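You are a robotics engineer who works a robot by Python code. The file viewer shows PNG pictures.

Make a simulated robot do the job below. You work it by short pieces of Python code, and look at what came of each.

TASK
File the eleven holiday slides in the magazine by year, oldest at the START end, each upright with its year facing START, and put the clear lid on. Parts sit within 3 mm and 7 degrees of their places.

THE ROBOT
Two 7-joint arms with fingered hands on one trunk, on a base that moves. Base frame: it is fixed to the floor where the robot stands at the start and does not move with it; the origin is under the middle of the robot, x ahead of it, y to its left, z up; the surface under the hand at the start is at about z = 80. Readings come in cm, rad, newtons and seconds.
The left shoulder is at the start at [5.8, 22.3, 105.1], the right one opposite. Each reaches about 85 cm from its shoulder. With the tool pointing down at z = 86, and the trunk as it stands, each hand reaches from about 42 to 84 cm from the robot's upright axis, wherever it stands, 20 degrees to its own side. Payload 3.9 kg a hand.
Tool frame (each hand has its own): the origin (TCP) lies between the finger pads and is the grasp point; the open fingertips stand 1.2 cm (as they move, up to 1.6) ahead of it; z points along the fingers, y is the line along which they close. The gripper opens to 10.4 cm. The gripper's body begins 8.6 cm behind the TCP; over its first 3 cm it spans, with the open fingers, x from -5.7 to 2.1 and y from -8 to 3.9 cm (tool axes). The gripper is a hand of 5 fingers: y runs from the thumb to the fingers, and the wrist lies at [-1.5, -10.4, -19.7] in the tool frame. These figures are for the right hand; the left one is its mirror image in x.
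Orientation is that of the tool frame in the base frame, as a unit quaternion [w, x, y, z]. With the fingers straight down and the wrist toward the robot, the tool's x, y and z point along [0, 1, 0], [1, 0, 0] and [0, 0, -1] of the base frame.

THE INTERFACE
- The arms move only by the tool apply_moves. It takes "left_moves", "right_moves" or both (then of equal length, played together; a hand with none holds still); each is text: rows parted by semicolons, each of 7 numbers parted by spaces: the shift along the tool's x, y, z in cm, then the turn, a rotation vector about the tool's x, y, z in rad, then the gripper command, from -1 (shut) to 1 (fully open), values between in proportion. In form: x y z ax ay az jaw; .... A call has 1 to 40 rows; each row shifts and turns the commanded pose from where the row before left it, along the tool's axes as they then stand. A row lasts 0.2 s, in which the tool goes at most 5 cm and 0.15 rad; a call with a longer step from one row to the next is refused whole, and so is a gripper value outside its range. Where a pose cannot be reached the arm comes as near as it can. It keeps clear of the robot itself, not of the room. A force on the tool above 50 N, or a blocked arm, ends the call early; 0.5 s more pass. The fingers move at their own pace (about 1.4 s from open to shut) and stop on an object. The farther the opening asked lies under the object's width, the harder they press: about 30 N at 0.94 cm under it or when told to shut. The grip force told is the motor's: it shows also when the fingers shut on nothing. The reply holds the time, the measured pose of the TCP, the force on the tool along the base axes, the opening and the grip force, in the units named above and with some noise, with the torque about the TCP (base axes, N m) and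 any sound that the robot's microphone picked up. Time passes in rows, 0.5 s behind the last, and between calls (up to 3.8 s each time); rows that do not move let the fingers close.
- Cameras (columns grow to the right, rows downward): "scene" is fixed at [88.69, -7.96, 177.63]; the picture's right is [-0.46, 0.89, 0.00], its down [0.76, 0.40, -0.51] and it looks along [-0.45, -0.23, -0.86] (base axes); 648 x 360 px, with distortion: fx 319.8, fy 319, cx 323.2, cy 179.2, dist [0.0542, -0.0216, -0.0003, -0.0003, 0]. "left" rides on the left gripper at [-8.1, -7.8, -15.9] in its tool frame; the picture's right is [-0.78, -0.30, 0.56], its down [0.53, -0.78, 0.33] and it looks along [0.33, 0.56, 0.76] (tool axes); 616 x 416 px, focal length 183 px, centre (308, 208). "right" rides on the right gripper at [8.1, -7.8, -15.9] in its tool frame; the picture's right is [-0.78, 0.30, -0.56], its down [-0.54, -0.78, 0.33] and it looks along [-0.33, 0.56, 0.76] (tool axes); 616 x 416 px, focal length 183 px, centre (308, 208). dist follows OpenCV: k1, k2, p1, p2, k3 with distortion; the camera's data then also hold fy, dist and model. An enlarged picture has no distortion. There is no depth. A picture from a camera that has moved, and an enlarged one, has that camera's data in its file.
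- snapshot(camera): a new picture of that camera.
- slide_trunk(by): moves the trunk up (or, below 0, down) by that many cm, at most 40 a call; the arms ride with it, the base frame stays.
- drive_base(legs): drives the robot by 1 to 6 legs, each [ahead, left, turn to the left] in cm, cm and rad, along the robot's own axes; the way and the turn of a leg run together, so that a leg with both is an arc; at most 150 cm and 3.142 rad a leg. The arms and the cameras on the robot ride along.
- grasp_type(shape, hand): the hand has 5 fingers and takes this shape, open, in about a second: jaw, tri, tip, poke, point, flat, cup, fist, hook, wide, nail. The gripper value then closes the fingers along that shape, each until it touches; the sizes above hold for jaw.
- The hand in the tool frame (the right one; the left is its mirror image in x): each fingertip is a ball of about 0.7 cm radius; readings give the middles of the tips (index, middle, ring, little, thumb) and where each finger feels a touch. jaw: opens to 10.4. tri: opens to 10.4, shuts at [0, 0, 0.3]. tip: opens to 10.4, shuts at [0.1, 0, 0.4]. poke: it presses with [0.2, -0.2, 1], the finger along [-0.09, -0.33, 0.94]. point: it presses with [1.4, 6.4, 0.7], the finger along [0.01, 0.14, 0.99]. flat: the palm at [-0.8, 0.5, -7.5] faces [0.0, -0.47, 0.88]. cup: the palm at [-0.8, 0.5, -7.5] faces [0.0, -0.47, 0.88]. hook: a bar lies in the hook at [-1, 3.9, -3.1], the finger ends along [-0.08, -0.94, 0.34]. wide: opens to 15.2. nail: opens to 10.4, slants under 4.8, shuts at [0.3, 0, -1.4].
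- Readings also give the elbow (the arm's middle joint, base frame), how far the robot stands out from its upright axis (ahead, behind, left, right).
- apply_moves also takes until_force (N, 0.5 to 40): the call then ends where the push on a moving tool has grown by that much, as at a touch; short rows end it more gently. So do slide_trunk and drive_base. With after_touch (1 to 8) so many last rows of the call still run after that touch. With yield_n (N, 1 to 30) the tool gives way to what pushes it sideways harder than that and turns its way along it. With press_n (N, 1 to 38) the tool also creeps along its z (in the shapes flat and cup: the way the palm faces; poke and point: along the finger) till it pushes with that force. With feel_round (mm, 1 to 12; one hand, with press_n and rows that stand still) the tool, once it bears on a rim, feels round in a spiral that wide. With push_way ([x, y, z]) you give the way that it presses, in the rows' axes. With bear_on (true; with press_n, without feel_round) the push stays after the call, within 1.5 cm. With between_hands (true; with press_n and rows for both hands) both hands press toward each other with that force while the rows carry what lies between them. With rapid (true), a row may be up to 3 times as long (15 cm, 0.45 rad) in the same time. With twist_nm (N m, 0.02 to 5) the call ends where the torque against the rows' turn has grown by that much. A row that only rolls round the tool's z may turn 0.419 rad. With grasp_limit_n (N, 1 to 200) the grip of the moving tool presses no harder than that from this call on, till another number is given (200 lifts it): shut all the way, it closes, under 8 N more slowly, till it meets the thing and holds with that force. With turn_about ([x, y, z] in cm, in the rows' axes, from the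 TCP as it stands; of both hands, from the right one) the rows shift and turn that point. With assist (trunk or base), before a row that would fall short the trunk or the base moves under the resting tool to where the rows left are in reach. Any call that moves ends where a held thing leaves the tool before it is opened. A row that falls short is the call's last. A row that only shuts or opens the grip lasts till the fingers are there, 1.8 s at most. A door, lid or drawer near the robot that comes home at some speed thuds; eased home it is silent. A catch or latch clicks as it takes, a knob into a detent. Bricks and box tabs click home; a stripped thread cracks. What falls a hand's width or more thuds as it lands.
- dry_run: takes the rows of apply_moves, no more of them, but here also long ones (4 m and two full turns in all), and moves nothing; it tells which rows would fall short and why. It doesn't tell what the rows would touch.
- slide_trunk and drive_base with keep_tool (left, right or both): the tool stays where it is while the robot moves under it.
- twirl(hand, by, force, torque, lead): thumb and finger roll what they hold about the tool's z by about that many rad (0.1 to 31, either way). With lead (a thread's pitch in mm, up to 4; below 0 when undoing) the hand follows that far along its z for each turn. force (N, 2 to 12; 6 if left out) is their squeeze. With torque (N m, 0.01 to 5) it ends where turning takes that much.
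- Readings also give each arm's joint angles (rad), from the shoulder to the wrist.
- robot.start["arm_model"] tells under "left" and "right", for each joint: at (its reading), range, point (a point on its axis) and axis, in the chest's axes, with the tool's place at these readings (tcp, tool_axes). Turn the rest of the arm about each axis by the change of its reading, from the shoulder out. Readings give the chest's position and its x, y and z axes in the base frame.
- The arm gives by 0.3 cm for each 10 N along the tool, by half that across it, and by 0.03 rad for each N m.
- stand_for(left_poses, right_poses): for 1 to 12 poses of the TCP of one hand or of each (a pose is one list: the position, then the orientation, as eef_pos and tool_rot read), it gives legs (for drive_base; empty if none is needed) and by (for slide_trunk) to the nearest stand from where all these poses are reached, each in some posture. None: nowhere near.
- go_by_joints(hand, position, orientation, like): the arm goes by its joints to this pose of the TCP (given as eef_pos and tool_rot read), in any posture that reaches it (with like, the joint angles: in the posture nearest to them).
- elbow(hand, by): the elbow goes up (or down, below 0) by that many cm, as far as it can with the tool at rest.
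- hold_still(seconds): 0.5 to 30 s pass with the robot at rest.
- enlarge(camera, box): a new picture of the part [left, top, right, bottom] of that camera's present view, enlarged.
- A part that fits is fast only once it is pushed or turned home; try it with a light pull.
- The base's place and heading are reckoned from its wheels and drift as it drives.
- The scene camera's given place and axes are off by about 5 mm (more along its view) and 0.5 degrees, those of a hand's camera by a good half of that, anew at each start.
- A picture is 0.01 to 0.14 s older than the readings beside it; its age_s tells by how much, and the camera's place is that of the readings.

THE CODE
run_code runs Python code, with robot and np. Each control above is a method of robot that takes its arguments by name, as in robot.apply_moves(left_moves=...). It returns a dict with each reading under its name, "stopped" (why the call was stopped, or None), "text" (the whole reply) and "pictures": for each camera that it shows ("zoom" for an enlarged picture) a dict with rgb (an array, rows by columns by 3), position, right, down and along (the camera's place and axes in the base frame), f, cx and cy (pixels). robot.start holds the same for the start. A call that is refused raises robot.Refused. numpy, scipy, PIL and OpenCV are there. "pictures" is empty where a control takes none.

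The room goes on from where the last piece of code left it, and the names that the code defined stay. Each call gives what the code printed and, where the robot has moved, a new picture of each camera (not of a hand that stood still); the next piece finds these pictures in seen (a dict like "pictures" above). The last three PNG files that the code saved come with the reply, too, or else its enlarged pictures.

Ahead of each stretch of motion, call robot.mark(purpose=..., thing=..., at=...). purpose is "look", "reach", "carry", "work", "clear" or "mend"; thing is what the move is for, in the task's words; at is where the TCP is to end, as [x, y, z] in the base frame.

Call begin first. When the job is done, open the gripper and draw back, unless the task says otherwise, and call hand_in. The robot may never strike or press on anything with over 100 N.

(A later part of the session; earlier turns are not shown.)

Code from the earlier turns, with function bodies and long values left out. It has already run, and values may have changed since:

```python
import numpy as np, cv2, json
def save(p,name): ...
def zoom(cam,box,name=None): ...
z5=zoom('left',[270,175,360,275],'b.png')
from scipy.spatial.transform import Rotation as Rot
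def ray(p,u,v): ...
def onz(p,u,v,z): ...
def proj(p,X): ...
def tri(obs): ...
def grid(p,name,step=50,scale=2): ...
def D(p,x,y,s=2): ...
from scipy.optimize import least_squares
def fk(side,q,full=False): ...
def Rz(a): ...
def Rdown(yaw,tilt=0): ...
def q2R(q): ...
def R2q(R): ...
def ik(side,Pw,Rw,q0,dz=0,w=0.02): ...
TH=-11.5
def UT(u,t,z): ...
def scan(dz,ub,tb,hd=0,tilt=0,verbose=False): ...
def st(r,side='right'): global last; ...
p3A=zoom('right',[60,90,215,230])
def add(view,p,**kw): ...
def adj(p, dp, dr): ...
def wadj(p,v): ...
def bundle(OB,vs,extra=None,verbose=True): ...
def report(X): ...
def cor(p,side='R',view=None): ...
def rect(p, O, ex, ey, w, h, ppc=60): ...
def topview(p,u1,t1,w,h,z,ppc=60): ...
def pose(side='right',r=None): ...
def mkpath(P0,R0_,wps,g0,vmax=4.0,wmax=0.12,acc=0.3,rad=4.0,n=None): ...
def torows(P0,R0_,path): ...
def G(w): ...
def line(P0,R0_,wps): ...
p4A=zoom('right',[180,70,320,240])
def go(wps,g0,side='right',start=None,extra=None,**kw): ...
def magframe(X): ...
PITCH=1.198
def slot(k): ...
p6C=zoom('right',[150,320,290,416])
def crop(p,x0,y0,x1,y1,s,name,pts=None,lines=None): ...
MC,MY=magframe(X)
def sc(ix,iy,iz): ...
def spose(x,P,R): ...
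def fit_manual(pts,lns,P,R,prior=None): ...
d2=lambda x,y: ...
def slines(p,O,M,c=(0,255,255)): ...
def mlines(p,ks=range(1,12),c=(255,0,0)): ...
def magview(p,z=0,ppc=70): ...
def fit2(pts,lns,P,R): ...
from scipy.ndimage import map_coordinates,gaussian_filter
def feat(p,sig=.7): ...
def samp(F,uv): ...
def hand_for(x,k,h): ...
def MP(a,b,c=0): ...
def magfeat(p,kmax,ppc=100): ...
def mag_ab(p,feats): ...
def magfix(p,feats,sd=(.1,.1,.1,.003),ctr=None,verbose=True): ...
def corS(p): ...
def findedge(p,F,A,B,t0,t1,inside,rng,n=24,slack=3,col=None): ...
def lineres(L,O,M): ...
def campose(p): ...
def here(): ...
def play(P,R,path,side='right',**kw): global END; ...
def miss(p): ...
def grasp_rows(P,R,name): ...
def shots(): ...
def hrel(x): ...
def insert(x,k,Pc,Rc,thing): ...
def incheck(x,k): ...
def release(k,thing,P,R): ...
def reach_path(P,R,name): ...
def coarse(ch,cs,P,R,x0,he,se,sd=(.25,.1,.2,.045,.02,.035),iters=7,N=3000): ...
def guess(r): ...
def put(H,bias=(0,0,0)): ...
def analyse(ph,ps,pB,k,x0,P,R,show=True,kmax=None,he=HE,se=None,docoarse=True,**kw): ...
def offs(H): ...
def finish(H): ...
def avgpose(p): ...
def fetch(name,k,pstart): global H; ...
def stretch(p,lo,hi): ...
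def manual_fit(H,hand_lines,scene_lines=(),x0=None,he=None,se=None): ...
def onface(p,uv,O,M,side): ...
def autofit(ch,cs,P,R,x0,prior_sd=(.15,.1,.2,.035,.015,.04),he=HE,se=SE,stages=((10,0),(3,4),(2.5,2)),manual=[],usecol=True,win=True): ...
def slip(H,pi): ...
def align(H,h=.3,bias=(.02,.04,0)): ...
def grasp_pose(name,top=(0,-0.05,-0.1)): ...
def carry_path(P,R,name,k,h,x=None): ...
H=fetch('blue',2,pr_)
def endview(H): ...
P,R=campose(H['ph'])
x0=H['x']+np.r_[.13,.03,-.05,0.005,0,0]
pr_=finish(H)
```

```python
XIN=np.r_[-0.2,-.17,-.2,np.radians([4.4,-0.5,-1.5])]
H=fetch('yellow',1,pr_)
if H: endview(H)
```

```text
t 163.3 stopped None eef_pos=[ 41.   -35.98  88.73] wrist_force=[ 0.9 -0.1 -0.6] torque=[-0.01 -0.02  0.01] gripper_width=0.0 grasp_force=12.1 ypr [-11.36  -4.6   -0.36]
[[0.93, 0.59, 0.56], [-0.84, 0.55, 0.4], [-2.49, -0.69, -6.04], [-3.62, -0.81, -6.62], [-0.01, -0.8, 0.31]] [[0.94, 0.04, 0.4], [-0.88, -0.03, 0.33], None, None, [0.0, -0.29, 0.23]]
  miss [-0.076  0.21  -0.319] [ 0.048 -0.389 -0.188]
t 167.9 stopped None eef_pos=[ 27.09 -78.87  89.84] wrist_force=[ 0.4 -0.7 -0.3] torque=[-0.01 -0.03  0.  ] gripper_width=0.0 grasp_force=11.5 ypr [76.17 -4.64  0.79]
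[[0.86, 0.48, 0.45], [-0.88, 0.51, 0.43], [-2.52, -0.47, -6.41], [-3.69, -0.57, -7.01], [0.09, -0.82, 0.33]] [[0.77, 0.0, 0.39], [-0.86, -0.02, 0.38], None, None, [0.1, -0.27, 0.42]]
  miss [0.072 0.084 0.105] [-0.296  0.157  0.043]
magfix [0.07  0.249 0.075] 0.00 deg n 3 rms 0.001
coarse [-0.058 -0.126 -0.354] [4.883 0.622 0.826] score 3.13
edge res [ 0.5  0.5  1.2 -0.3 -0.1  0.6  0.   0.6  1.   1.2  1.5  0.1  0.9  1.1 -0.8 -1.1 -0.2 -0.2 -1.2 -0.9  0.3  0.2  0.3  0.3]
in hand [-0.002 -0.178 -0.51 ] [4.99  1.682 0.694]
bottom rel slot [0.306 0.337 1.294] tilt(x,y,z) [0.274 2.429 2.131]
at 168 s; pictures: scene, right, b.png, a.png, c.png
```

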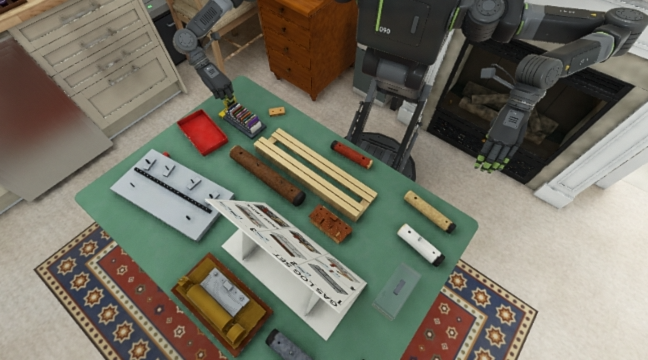

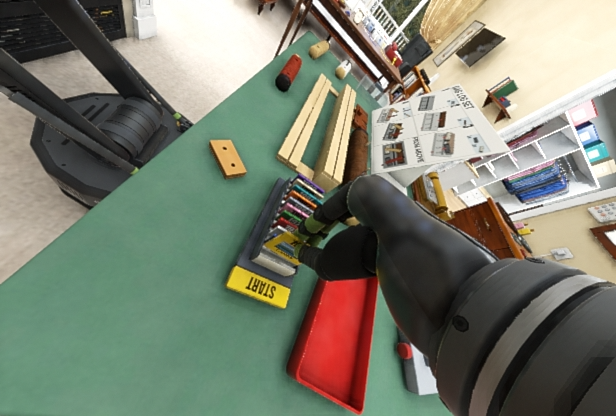

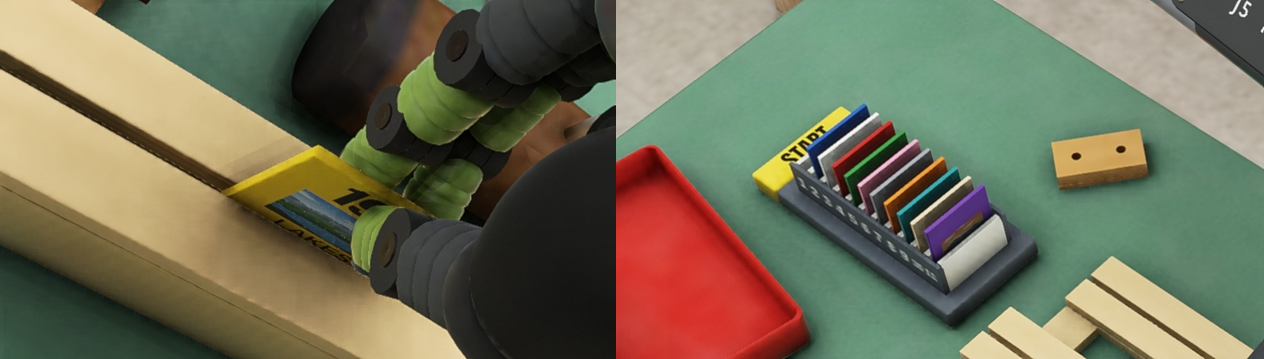

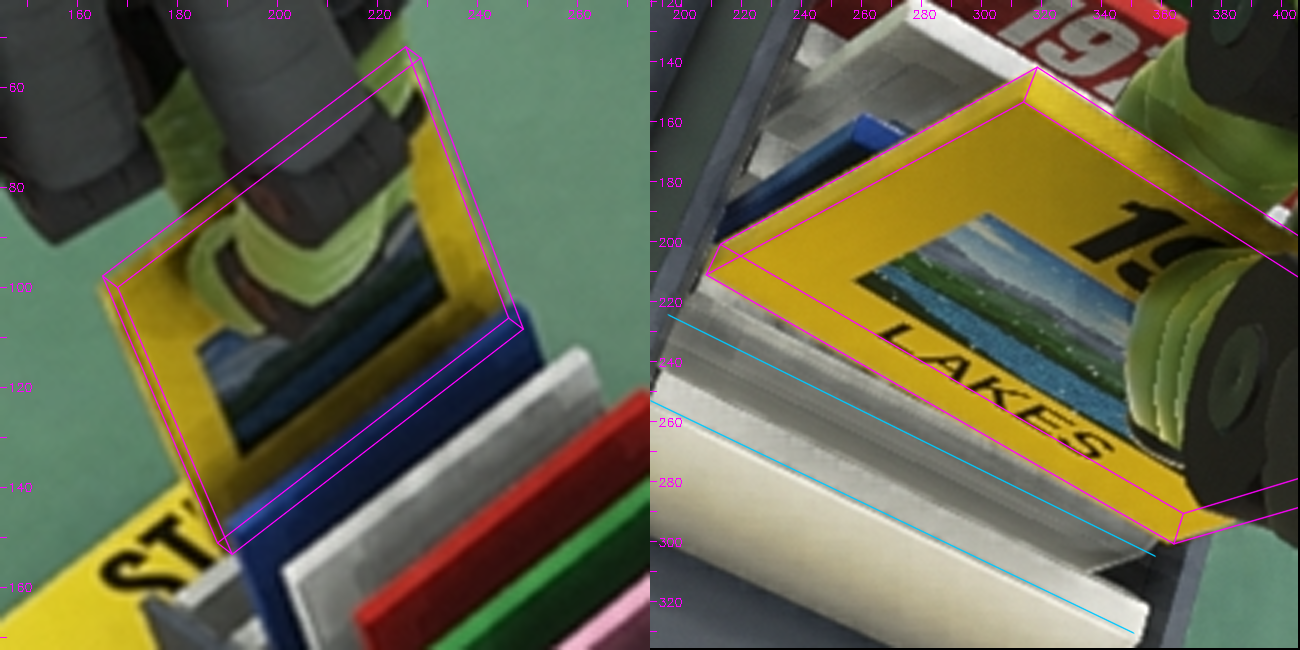

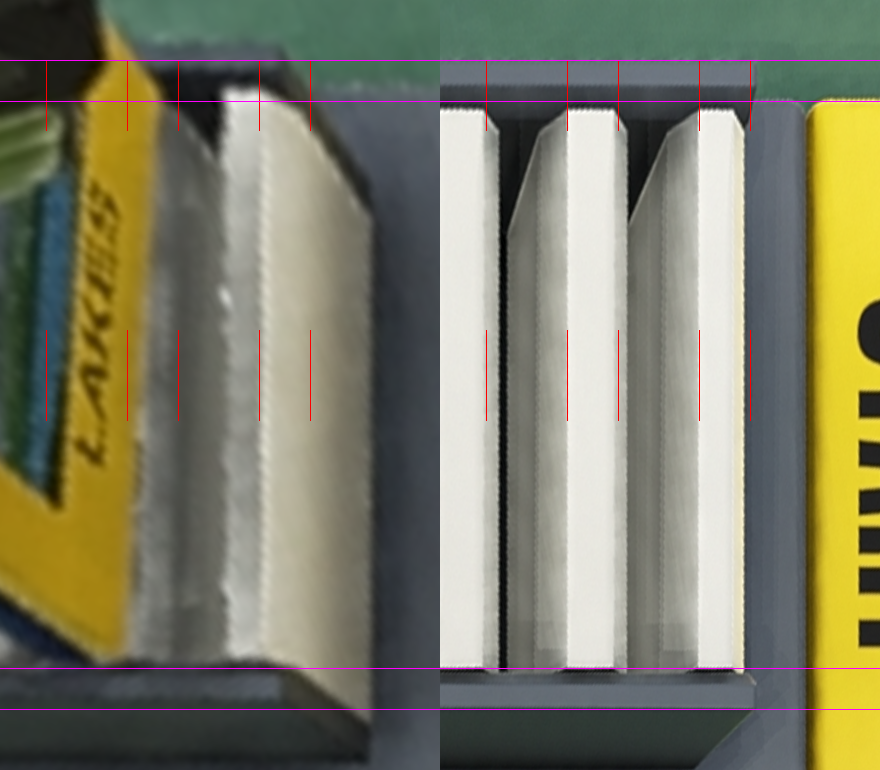

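```python
magfeat_old=magfeat
def magfeat(p,kmax,ppc=100):
    if kmax>1: return magfeat_old(p,kmax,ppc)
    e1=Rz(MY)@[1,0,0];e2=Rz(MY)@[0,1,0]
    im=rect(p,MP(-8,-4),e1,e2,4,8,ppc).astype(np.float32).mean(2);out=[];a=-5.5*PITCH+.25;cs_=[]
    for b0,b1 in((-2.1,-.3),(.3,2.1)):
        pr=gaussian_filter(np.median(im[int((b0+4)*ppc):int((b1+4)*ppc)],0),1.5);g=-np.gradient(pr)
        i0=int((a+8-.28)*ppc);i=i0+np.argmax(g[i0:i0+56]);cs_.append(i)
        out.append(('a',1,proj(p,MP((i+.5)/ppc-8-.25+.025,(b0+b1)/2))[0]))
    c=cs_[0]-17;pr=gaussian_filter(im[:,c-8:c+8].mean(1),2);g=np.gradient(pr)
    i0=int((4-2.95)*ppc)+np.argmax(g[int((4-2.95)*ppc):int((4-2.2)*ppc)])
    out.append(('f',1,proj(p,MP(c/ppc-8,(i0+.5)/ppc-4))[0]))
    return out
P,R=campose(H['ph'])
H['x'],H['Pc'],H['Rc']=analyse(H['ph'],H['ps'],H['pB'],1,H['x'],P,R,kmax=1,docoarse=False)
endview(H)
```

```text
magfix [-0.034  0.01  -0.017] -0.03 deg n 3 rms 0.008
edge res [ 0.6  0.5  1.2 -0.4 -0.1  0.5 -0.1  0.7  1.   1.1  0.2  0.6 -0.1  0.1 -0.8 -1.2 -0.4 -0.1 -1.1 -0.9 -0.  -0.   0.2  0. ]
in hand [-0.037 -0.12  -0.394] [5.257 1.782 0.674]
bottom rel slot [0.094 0.361 1.09 ] tilt(x,y,z) [0.539 2.531 2.134]
at 168 s; pictures: a.png, c.png
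```

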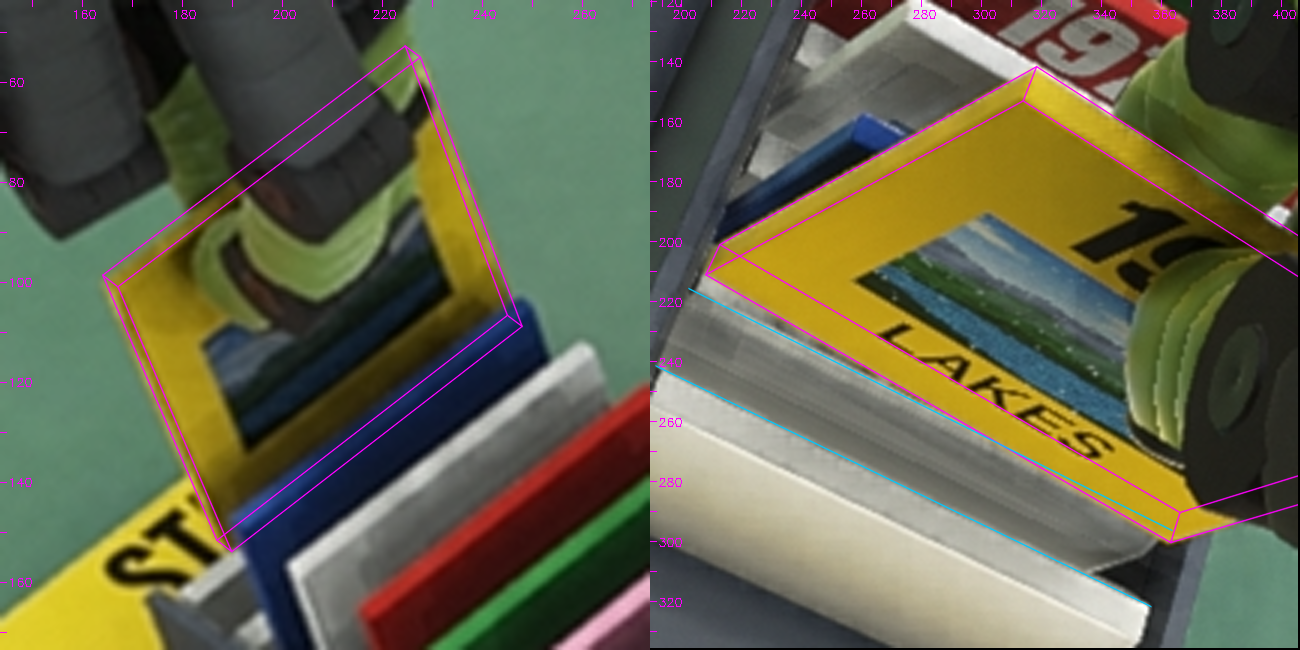

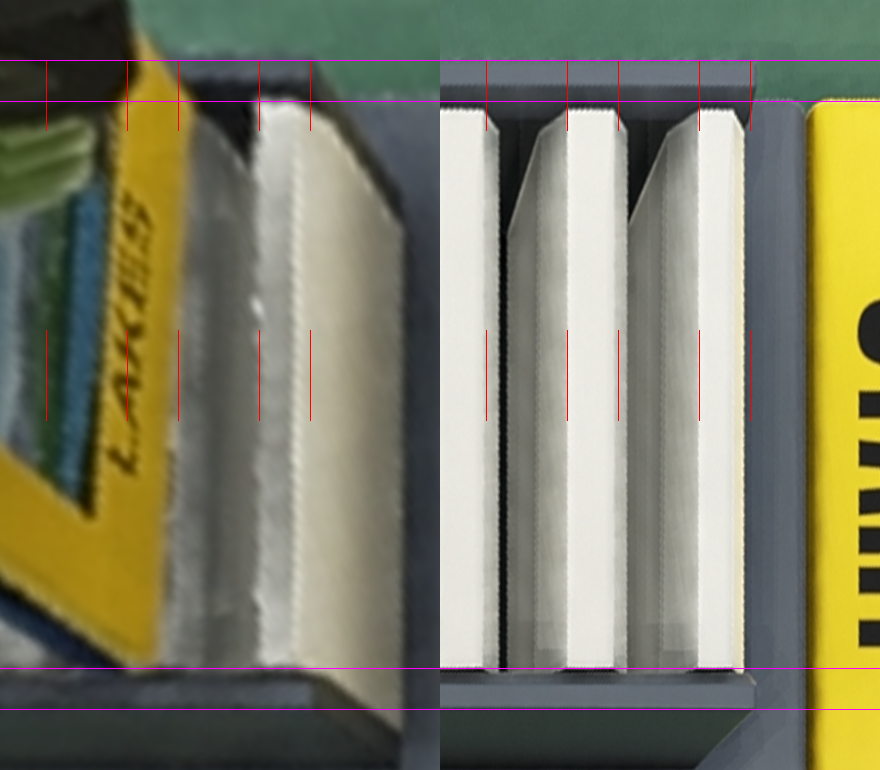

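```python
pr_=finish(H)
```

```text
t 168.9 stopped None eef_pos=[ 27.14 -79.24  89.01] wrist_force=[-0.4  0.   0. ] torque=[0.04 0.   0.02] gripper_width=0.0 grasp_force=11.1 ypr [78.83 -5.05 -2.16]
  miss [-0.086 -0.206 -0.167] [ 0.075 -0.209 -0.306]
slip px [0 0] 1.0
magfix [0.095 0.076 0.082] 0.02 deg n 3 rms 0.004
offsets [-0.131 -0.057  0.216] [ 0.082 -0.237 -0.298]
release at -0.95
t 170.2 stopped None eef_pos=[ 27.12 -79.11  88.03] wrist_force=[ 0.6  0.2 -1.5] torque=[ 0.   -0.01 -0.01] gripper_width=0.0 grasp_force=11.7 ypr [78.35 -4.78 -1.7 ]
[[0.83, 0.0, 0.43], [-0.86, -0.01, 0.38], None, None, [-0.01, -0.34, 0.4]]
  miss [-0.117  0.024  0.004] [0.403 0.181 0.255]
slip px [0 2] 0.99
t 171.9 stopped None eef_pos=[ 27.13 -79.11  88.04] wrist_force=[-0.5 -0.1 -0.7] torque=[-0.01  0.03 -0.01] gripper_width=1.58 grasp_force=0.0 ypr [78.35 -4.78 -1.7 ]
at 172 s; pictures: scene, right, a.png, b.png, c.png
```

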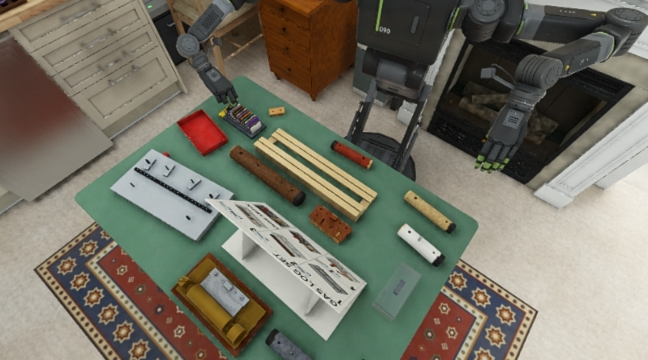

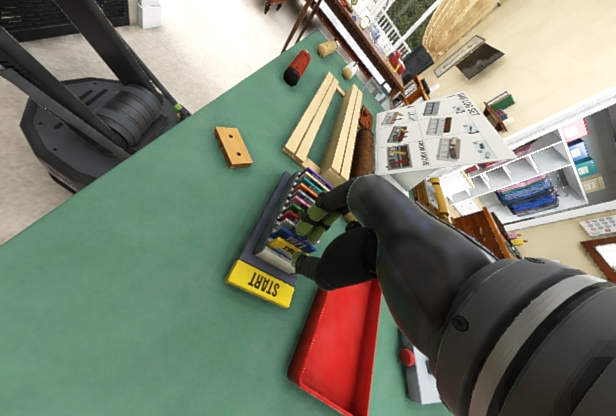

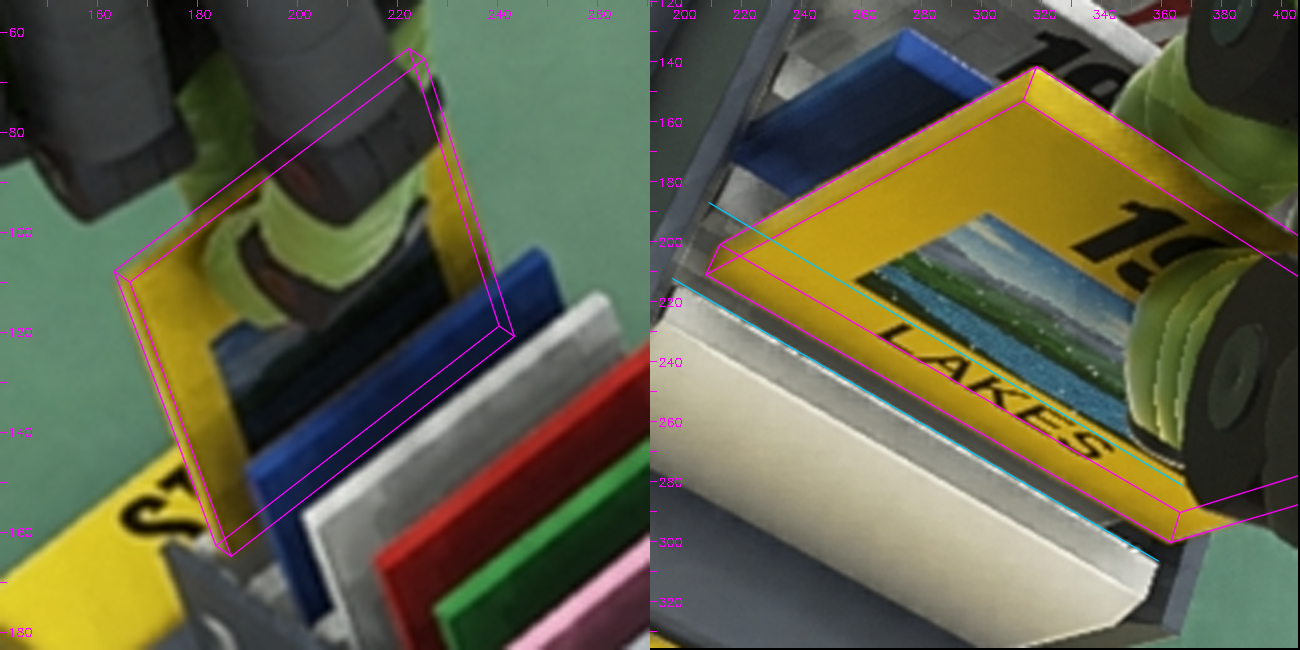

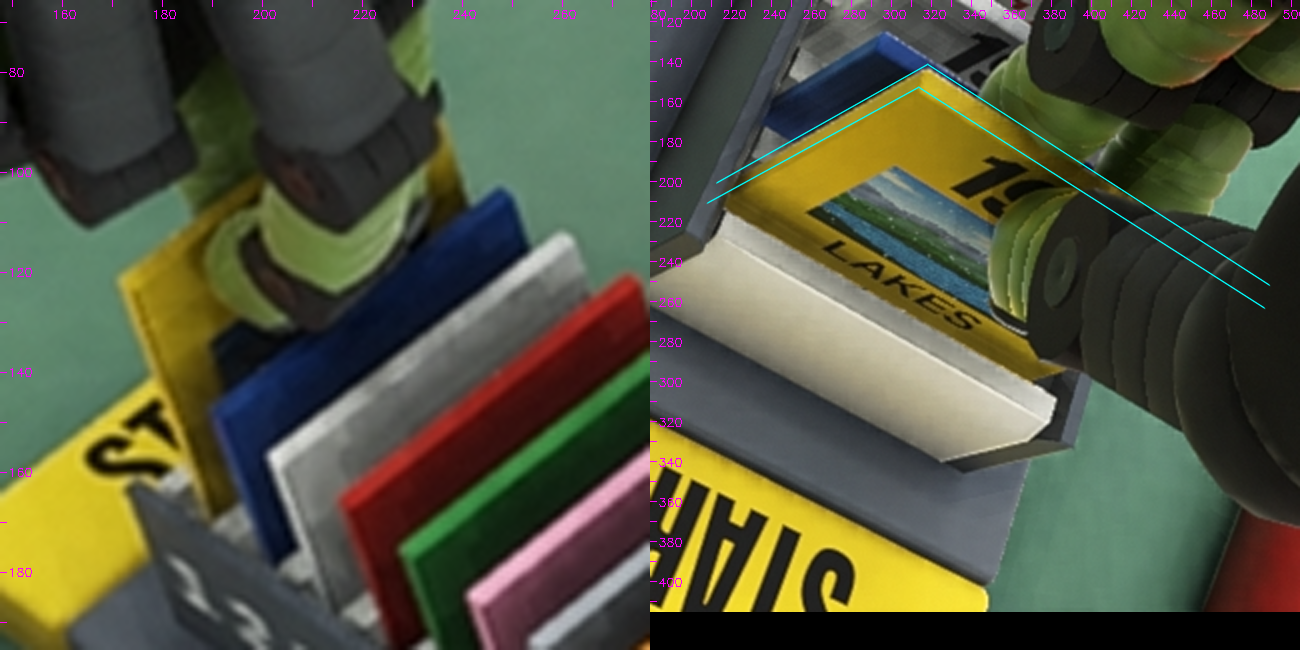

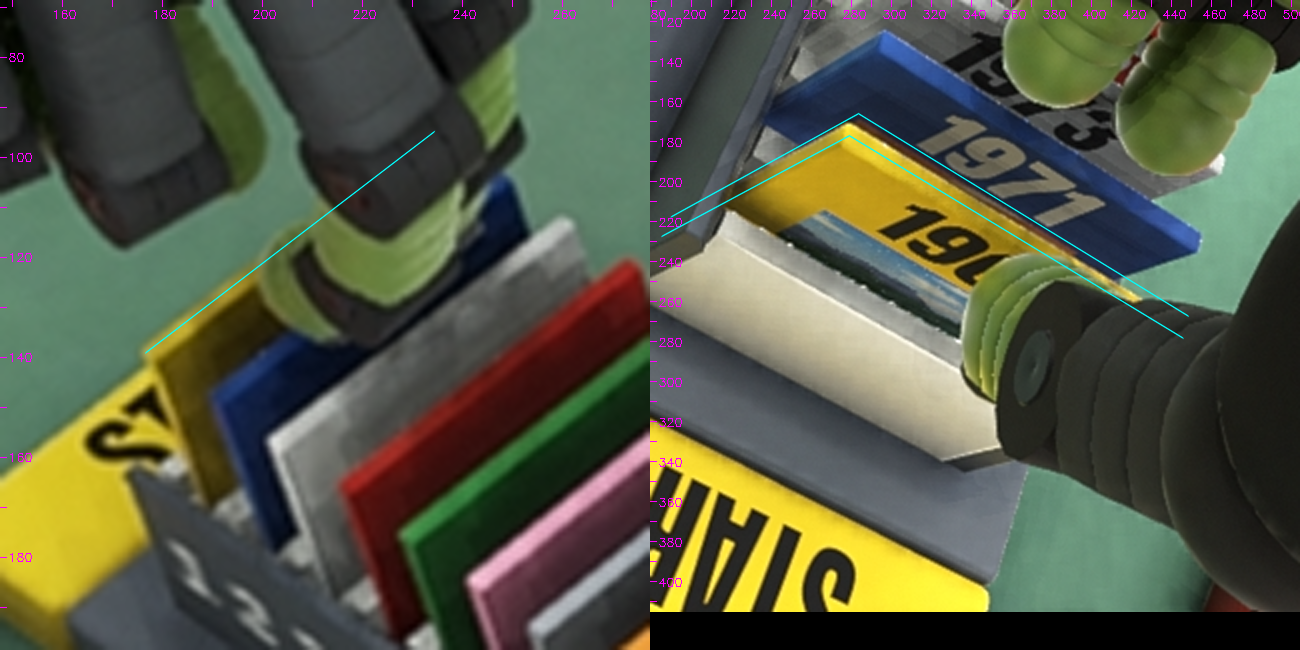

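```python
sL=zoom('scene',[362,258,432,322]);grid(stretch(sL,60,190),'a.png')
lL=zoom('left',[285,90,365,160]);grid(stretch(lL,40,190),'b.png')
grid(stretch(z5,40,190),'c.png')
print(sL['f'],lL['position'],z5['position'])
```

```text
1813.0 [ 13.3   -0.34 119.78] [ 41.88 -13.85 116.72]
at 172 s; pictures: a.png, b.png, c.png
```

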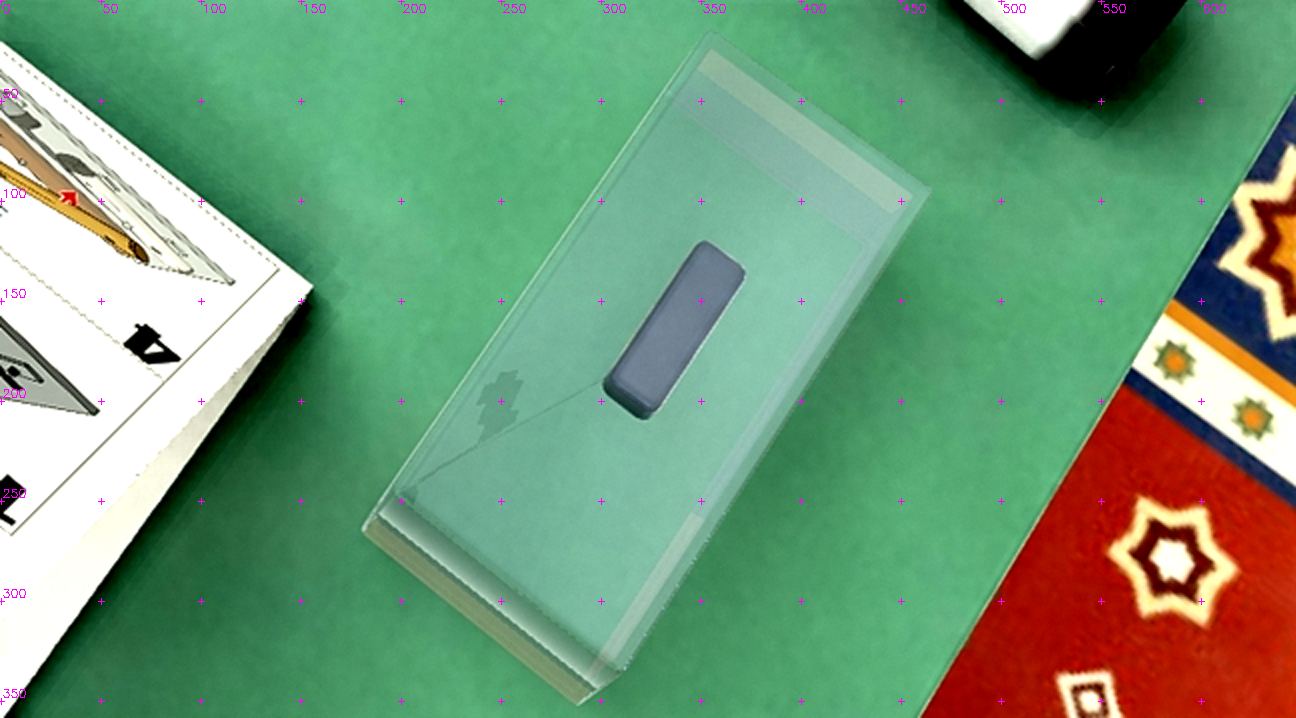

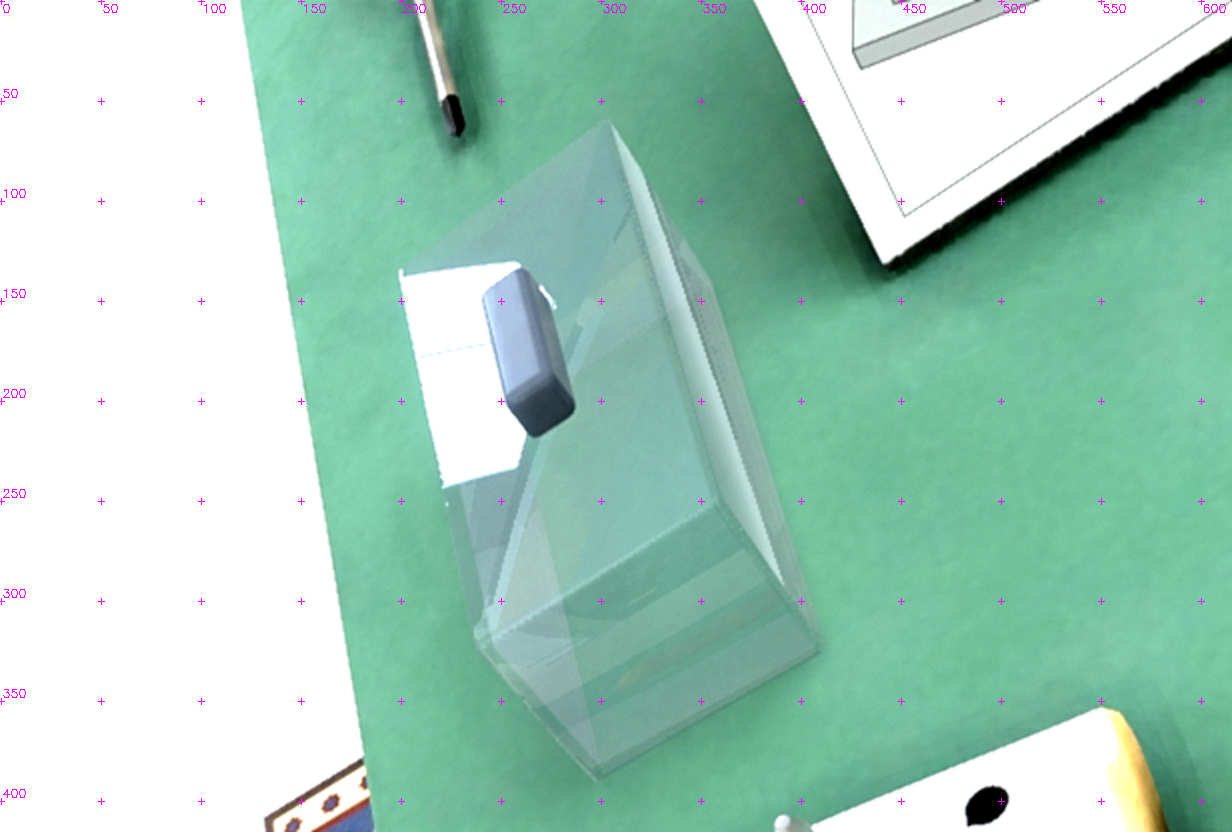

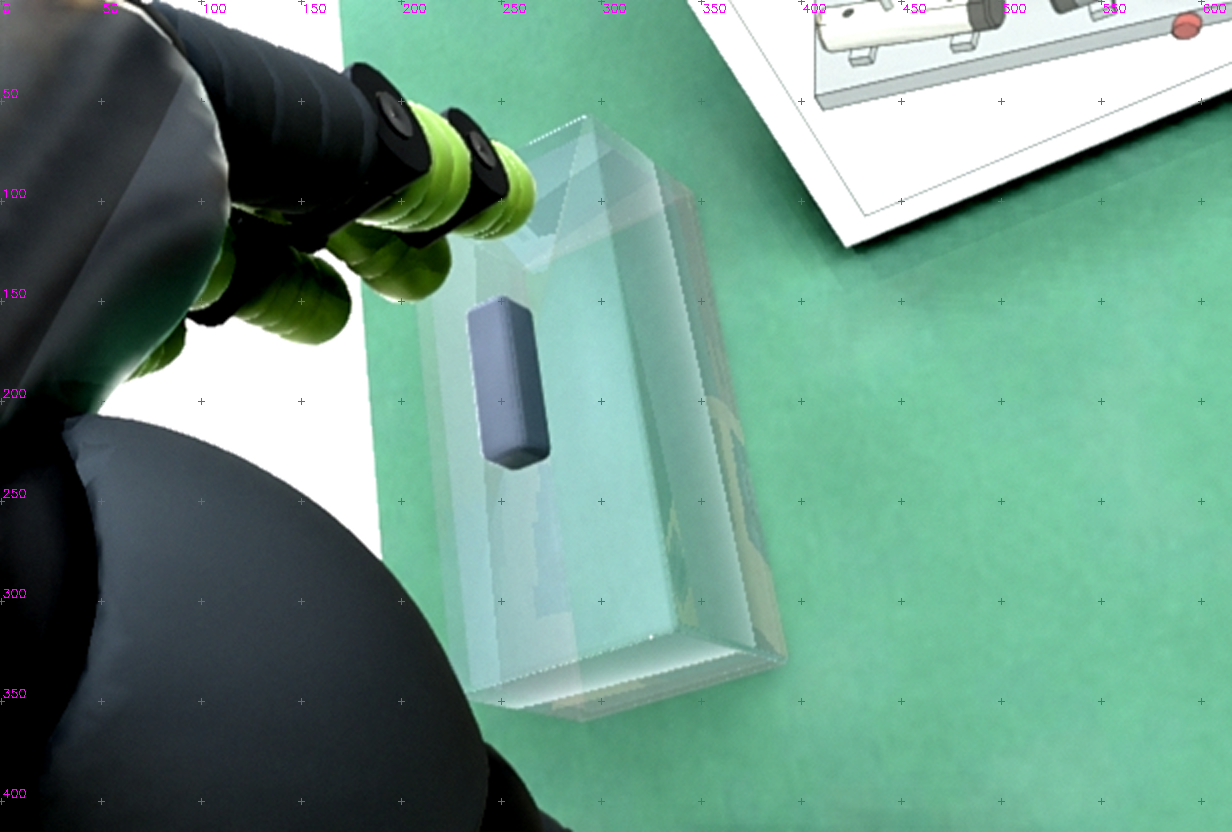

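```python
cS=cor(sL,'S');cL=cor(lL,'L');cZ=wadj(cor(z5,'L'),np.array([-.2,-.25,0,0,0,0]))
LO=[(cS,'b',(-1,-1,1),711,31),(cS,'b',(-1,1,1),932,190),(cS,'b',(1,1,1),623,670),(cS,'b',(1,-1,0),361,528),(cS,'b',(1,1,0),580,706),
(cL,'b',(1,-1,1),608,120),(cL,'b',(1,1,1),400,270),(cL,'b',(-1,1,1),474,641),(cL,'b',(-1,-1,1),718,498),(cL,'b',(-1,1,0),597,782),(cL,'b',(-1,-1,0),820,651),(cL,'b',(1,-1,0),712,285),
(cZ,'b',(1,-1,1),586,115),(cZ,'b',(-1,-1,1),678,630),(cZ,'b',(-1,-1,0),789,660),(cZ,'b',(-1,1,0),582,721),(cZ,'b',(1,-1,0),692,193),
(cS,'k',(-1,-1,1),703,237),(cS,'k',(-1,1,1),749,270),(cS,'k',(1,1,1),657,404),(cS,'k',(1,-1,1),609,372),
(cL,'k',(1,-1,1),524,265),(cL,'k',(1,1,1),481,293),(cL,'k',(-1,1,1),504,398),(cL,'k',(-1,-1,1),551,369),(cL,'k',(-1,-1,0),577,409),(cL,'k',(-1,1,0),534,440)]
def lidpt(x,kind,c):
    cx,cy,z0,yaw,L,W,Hh,kl,kw,kh=x[:10]
    v=[c[0]*L/2,c[1]*W/2,c[2]*Hh] if kind=='b' else [c[0]*kl/2,c[1]*kw/2,Hh+c[2]*kh]
    return np.array([cx,cy,z0])+Rz(yaw)@v
def f(x):
    res=[]
    for p,kind,c,a,b in LO:
        off=x[10:13] if p is cS else x[13:16] if p is cZ else 0
        res+=list(proj(p,lidpt(x,kind,c)+off)[0]-d2(a,b))
    return np.r_[res,x[10:13]/.3,x[13:16]/[.2,.2,.1]]
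s=least_squares(f,np.r_[61,1.5,80.3,-6,15,7,5.5,4,1.4,1.3,np.zeros(6)],loss='soft_l1');LX=s.x
print(LX.round(2));print(s.fun[:-6].reshape(-1,2).round(1).T)
print('table z',tri([D(cor(p3A,'R','R3'),913,104),D(cor(p4A,'R','R4'),672,152)]))
```

```text
[ 61.84   1.42  80.18 -11.87  14.33   6.49   5.82   4.04   1.26   1.43   0.05   0.16   0.11  -0.09   0.1    0.03]
[[-0.1  0.4 -0.3  0.8 -0.9 -0.3 -0.3  0.7 -0.4  0.1  2.6 -0.4  2.2 -1.  -0.3 -0.4  1.2 -0.3 -1.1  0.2  1.8 -0.6 -0.7 -0.  -1.   1.2  0.5]
 [-1.7 -0.5 -0.2  0.2 -1.7 -0.8 -0.1  2.1 -1.7 -0.4 -0.2 -0.3 -0.1 -1.8  1.1 -0.2  0.6  0.8  1.   1.2 -0.1 -0.9  0.4  1.   0.3  1.   0.2]]
table z (array([ 54.993, -47.753,  80.445]), [0.03, 0.03])
at 172 s; pictures: none, as the robot has not moved
```

```python
LYAW=LX[3];KN=np.array([LX[0],LX[1],LX[2]+LX[6]+LX[9]]);print('knob top',KN)
g1=[float(v) for v in KN+[0,0,-.2]]+R2q(Rdown(LYAW-90));g2=[float(v) for v in KN+[0,0,9]]+R2q(Rdown(LYAW-90))
print(robot.stand_for(left_poses=[g1,g2])['text'])
q1=[float(v) for v in MC+[0,0,4.4]]+R2q(Rdown(MY-90));q2=[float(v) for v in MC+[0,0,14]]+R2q(Rdown(MY-90))
print(robot.stand_for(left_poses=[q1,q2])['text'])
CP=np.array(last['chest position']);CA=np.array(last['chest axes']).T;B0=np.array(last['robot x, y, heading'][:2]+[0]);print(CP,B0,last['left_joint angles'],last['stands out'])
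for b in [(2,-12),(4,-12),(6,-12),(4,-18),(6,-20),(4,-6)]:
    o=[]
    for dz in(0,9):
        q,e,m=ik('left',KN+[0,0,dz]-(np.r_[b,0]-B0),Rdown(LYAW-90),np.array([1.,.5,-.8,1.3,1.7,-1.4,-1.3]));o.append('%s e%.2f m%.2f'%(q.round(2),e,m))
    print(b,*o)
for b in [(-16,-65),(-16,-58),(-14,-55),(-14,-62),(-18,-60)]:
    o=[]
    for dz in(4.4,14):
        q,e,m=ik('left',MC+[0,0,dz]-(np.r_[b,0]-B0),Rdown(MY-90),np.array([1.2,0,-1.4,1.5,.5,-1.5,1.5]));o.append('%s e%.2f m%.2f'%(q.round(2),e,m))
    print(b,*o)
```

```text
knob top [61.837  1.419 87.435]
legs: [[30.0, 0.0, 0.0]]
by: 0.0
legs: [[7.5, -22.5, 0.0]]
by: 0.0
[-15.04 -29.4  120.09] [-11.36 -29.03   0.  ] [1.178, 1.768, -1.059, 2.368, 1.295, -1.082, 0.723] [44.6, 36.6, 61.8, 67.8]
(2, -12) [ 1.34  0.08 -0.95  0.16  1.57 -1.54 -1.79] e0.16 m0.12 [ 1.44  0.23 -1.16  0.49  1.81 -1.6  -1.54] e0.00 m0.41
(4, -12) [ 1.26  0.28 -1.12  0.6   1.75 -1.48 -1.57] e0.00 m0.53 [ 1.41  0.36 -1.21  0.75  1.88 -1.54 -1.42] e0.00 m0.47
(6, -12) [ 1.22  0.38 -1.16  0.82  1.79 -1.43 -1.47] e0.00 m0.58 [ 1.38  0.45 -1.23  0.93  1.9  -1.5  -1.33] e0.00 m0.51
(4, -18) [ 1.27  0.35 -1.12  0.54  1.77 -1.54 -1.68] e0.00 m0.47 [ 1.42  0.44 -1.23  0.7   1.91 -1.6  -1.52] e0.00 m0.41
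(6, -20) [ 1.23  0.49 -1.16  0.75  1.83 -1.51 -1.61] e0.00 m0.50 [ 1.4   0.56 -1.25  0.87  1.95 -1.57 -1.48] e0.00 m0.44
(4, -6) [ 1.26  0.17 -1.13  0.58  1.72 -1.43 -1.5 ] e0.00 m0.54 [ 1.4   0.25 -1.2   0.73  1.84 -1.49 -1.35] e0.00 m0.51
(-16, -65) [ 1.3   0.16 -1.62  1.71  0.63 -1.41  1.43] e0.00 m0.56 [ 1.64  0.16 -1.68  1.78  0.95 -1.38  1.51] e0.00 m0.56
(-16, -58) [ 1.29 -0.05 -1.6   1.5   0.63 -1.41  1.42] e0.00 m0.35 [ 1.62 -0.05 -1.66  1.56  0.95 -1.4   1.49] e0.00 m0.35
(-14, -55) [ 1.28 -0.14 -1.61  1.45  0.62 -1.44  1.45] e0.00 m0.26 [ 1.62 -0.15 -1.66  1.52  0.96 -1.43  1.53] e0.00 m0.25
(-14, -62) [ 1.31  0.07 -1.65  1.69  0.64 -1.44  1.49] e0.00 m0.47 [ 1.66  0.06 -1.7   1.76  0.96 -1.41  1.58] e0.00 m0.46
(-18, -60) [ 1.28  0.   -1.58  1.5   0.63 -1.38  1.36] e0.00 m0.40 [ 1.61  0.   -1.65  1.56  0.94 -1.38  1.43] e0.00 m0.41
at 172 s; pictures: scene
```

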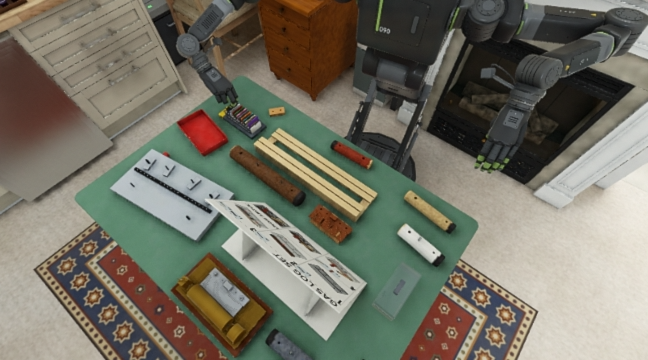

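```python
lT=zoom('left',[280,170,616,416]);grid(lT,'a.png')
rT=zoom('right',[0,0,330,300]);grid(rT,'b.png')
grid(robot.start['pictures']['right'],'c.png')
```

```text
at 172 s; pictures: a.png, b.png, c.png
```

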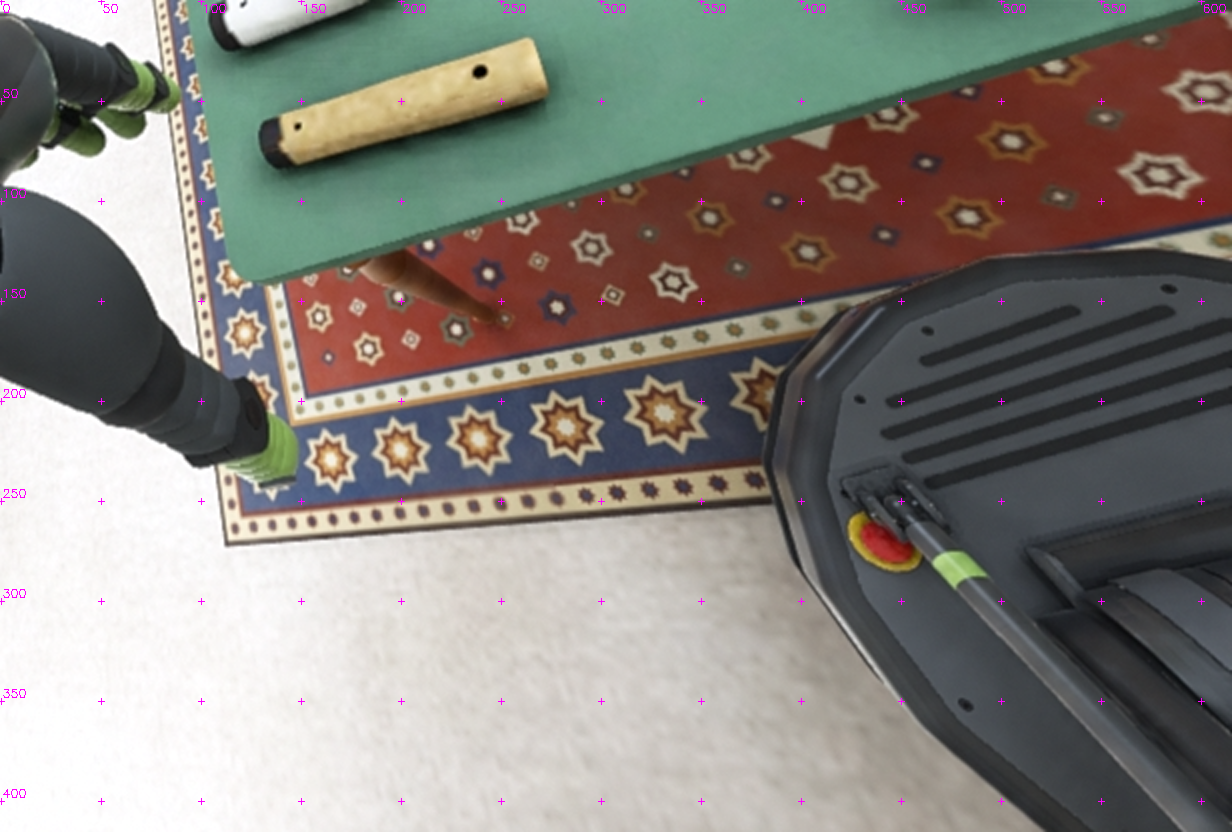

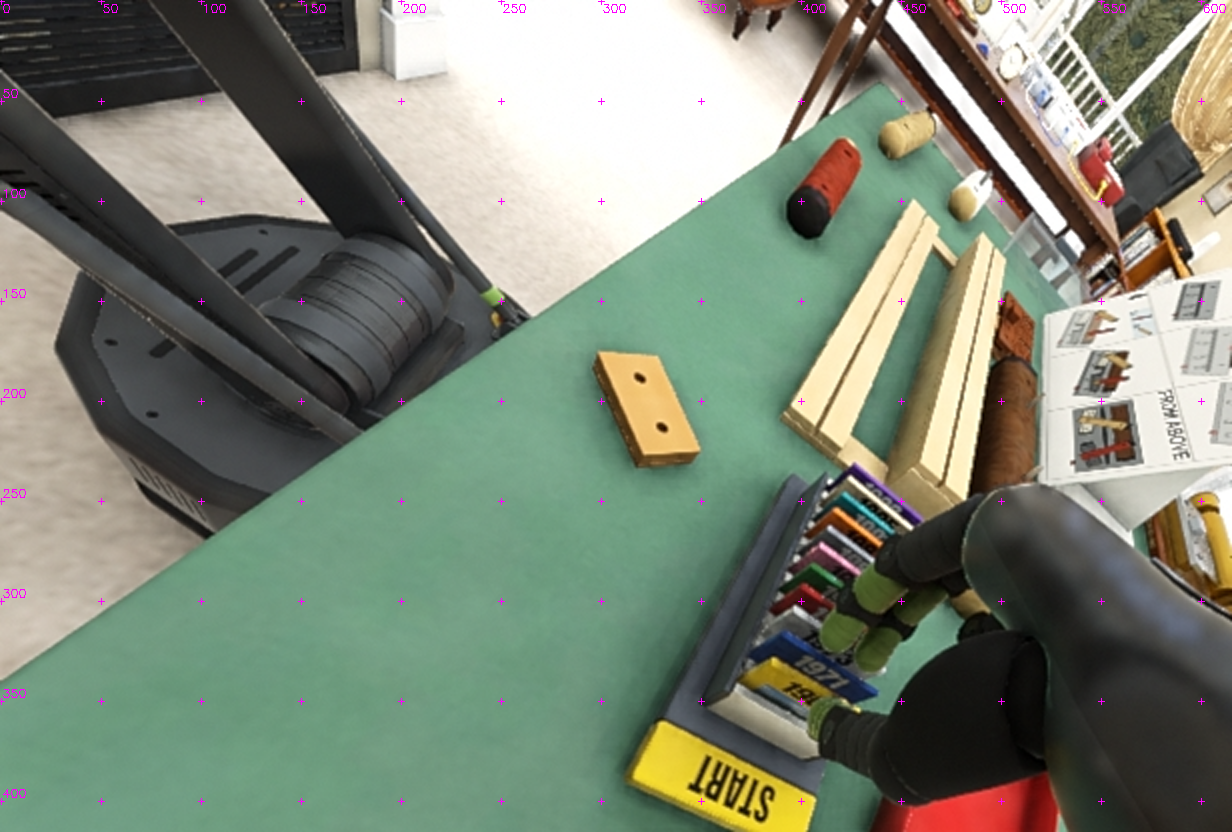

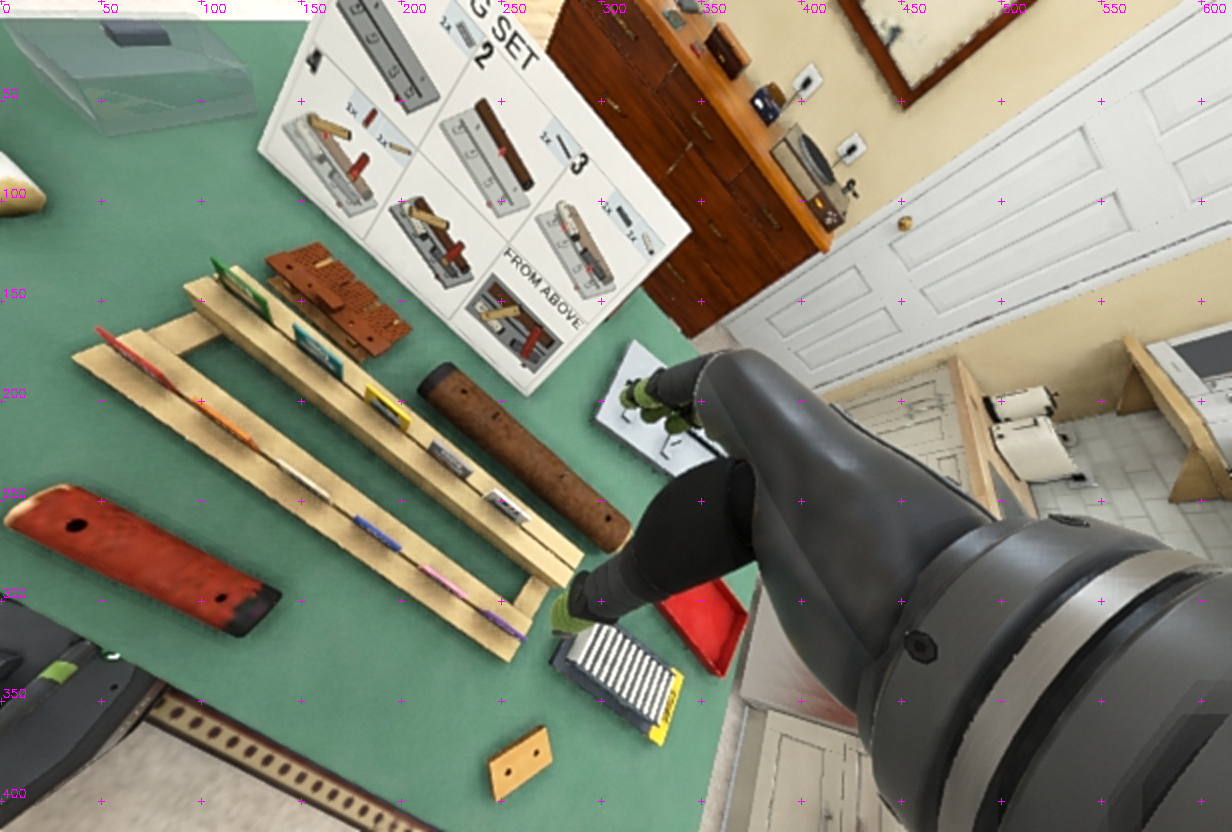

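```python
c=cor(lT,'L')
leg=onz(*D(c,500,318),0);print('leg foot',leg,Rz(-TH)@leg)
for z in(15,22,30):
    print(z,[(onz(*D(c,a,b),z)-B0)[:2].round(0) for a,b in[(765,450),(790,365),(850,310),(1000,257),(1130,248),(1230,255),(805,580),(1040,828)]])
print(onz(*D(c,243,283),80.3),Rz(-TH)@onz(*D(c,243,283),80.3),Rz(-TH)@onz(*D(c,1200,5),80.3))
```

```text
leg foot [31.715 11.138  0.   ] [28.857 17.238  0.   ]
15 [array([16., 21.]), array([23., 13.]), array([26.,  4.]), array([ 26., -10.]), array([ 22., -18.]), array([ 19., -22.]), array([ 5., 26.]), array([-15.,  22.])]
22 [array([17., 21.]), array([23., 14.]), array([26.,  6.]), array([25., -7.]), array([ 22., -15.]), array([ 19., -19.]), array([ 6., 26.]), array([-12.,  22.])]
30 [array([17., 22.]), array([23., 15.]), array([26.,  8.]), array([25., -4.]), array([ 23., -11.]), array([ 20., -15.]), array([ 7., 26.]), array([-9., 23.])]
[28.453 17.467 80.3  ] [24.4   22.789 80.3  ] [ 23.861 -21.735  80.3  ]
at 172 s; pictures: none, as the robot has not moved
```

```python
P,R=avgpose(pr_)
up=P+[-1,-1,9.5]
robot.mark(purpose='clear',thing='holiday slide 1968',at=[float(v) for v in up])
r=play(P,R,mkpath(P,R,[(P+[0,0,3],R,G(2.5),(1.5,2)),(up,Rdown(MY),1)],G(1.6),vmax=3,acc=.3))
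pM=zoom('right',[190,170,330,300]);grid(pM,'a.png')
Pl,Rl=pose('left');DRV=np.array([17.4,9.0,0])
RGL=Rdown(LYAW-90)@Rot.from_euler('x',-2.5,degrees=True).as_matrix()
w=[(KN+[0,0,10]-DRV,RGL,0),(KN+[0,0,-.3]-DRV,RGL,0),(KN+[0,0,12]-DRV,RGL,0),(MC+[0,0,15]-np.array([-2.6,-31,0]),Rdown(MY-90),0),(MC+[0,0,4]-np.array([-2.6,-31,0]),Rdown(MY-90),0)]
print(robot.dry_run(left_moves=torows(Pl,Rl,w))['text'][:300])
```

```text
t 173.8 stopped None eef_pos=[ 26.13 -80.13  97.6 ] wrist_force=[-0.6 -0.6  0.2] torque=[ 0.01  0.03 -0.01] gripper_width=8.84 grasp_force=0.0 ypr [77.83  0.    0.  ]
every row is in reach
left fingertips at the last pose, as now bent (base frame): [[36.5, -44.2, 88.1], [36.9, -42.6, 88.0], [37.4, -41.0, 88.4], [37.4, -39.4, 90.3], [25.2, -41.2, 88.2]]
at 176 s; pictures: scene, right, a.png
```

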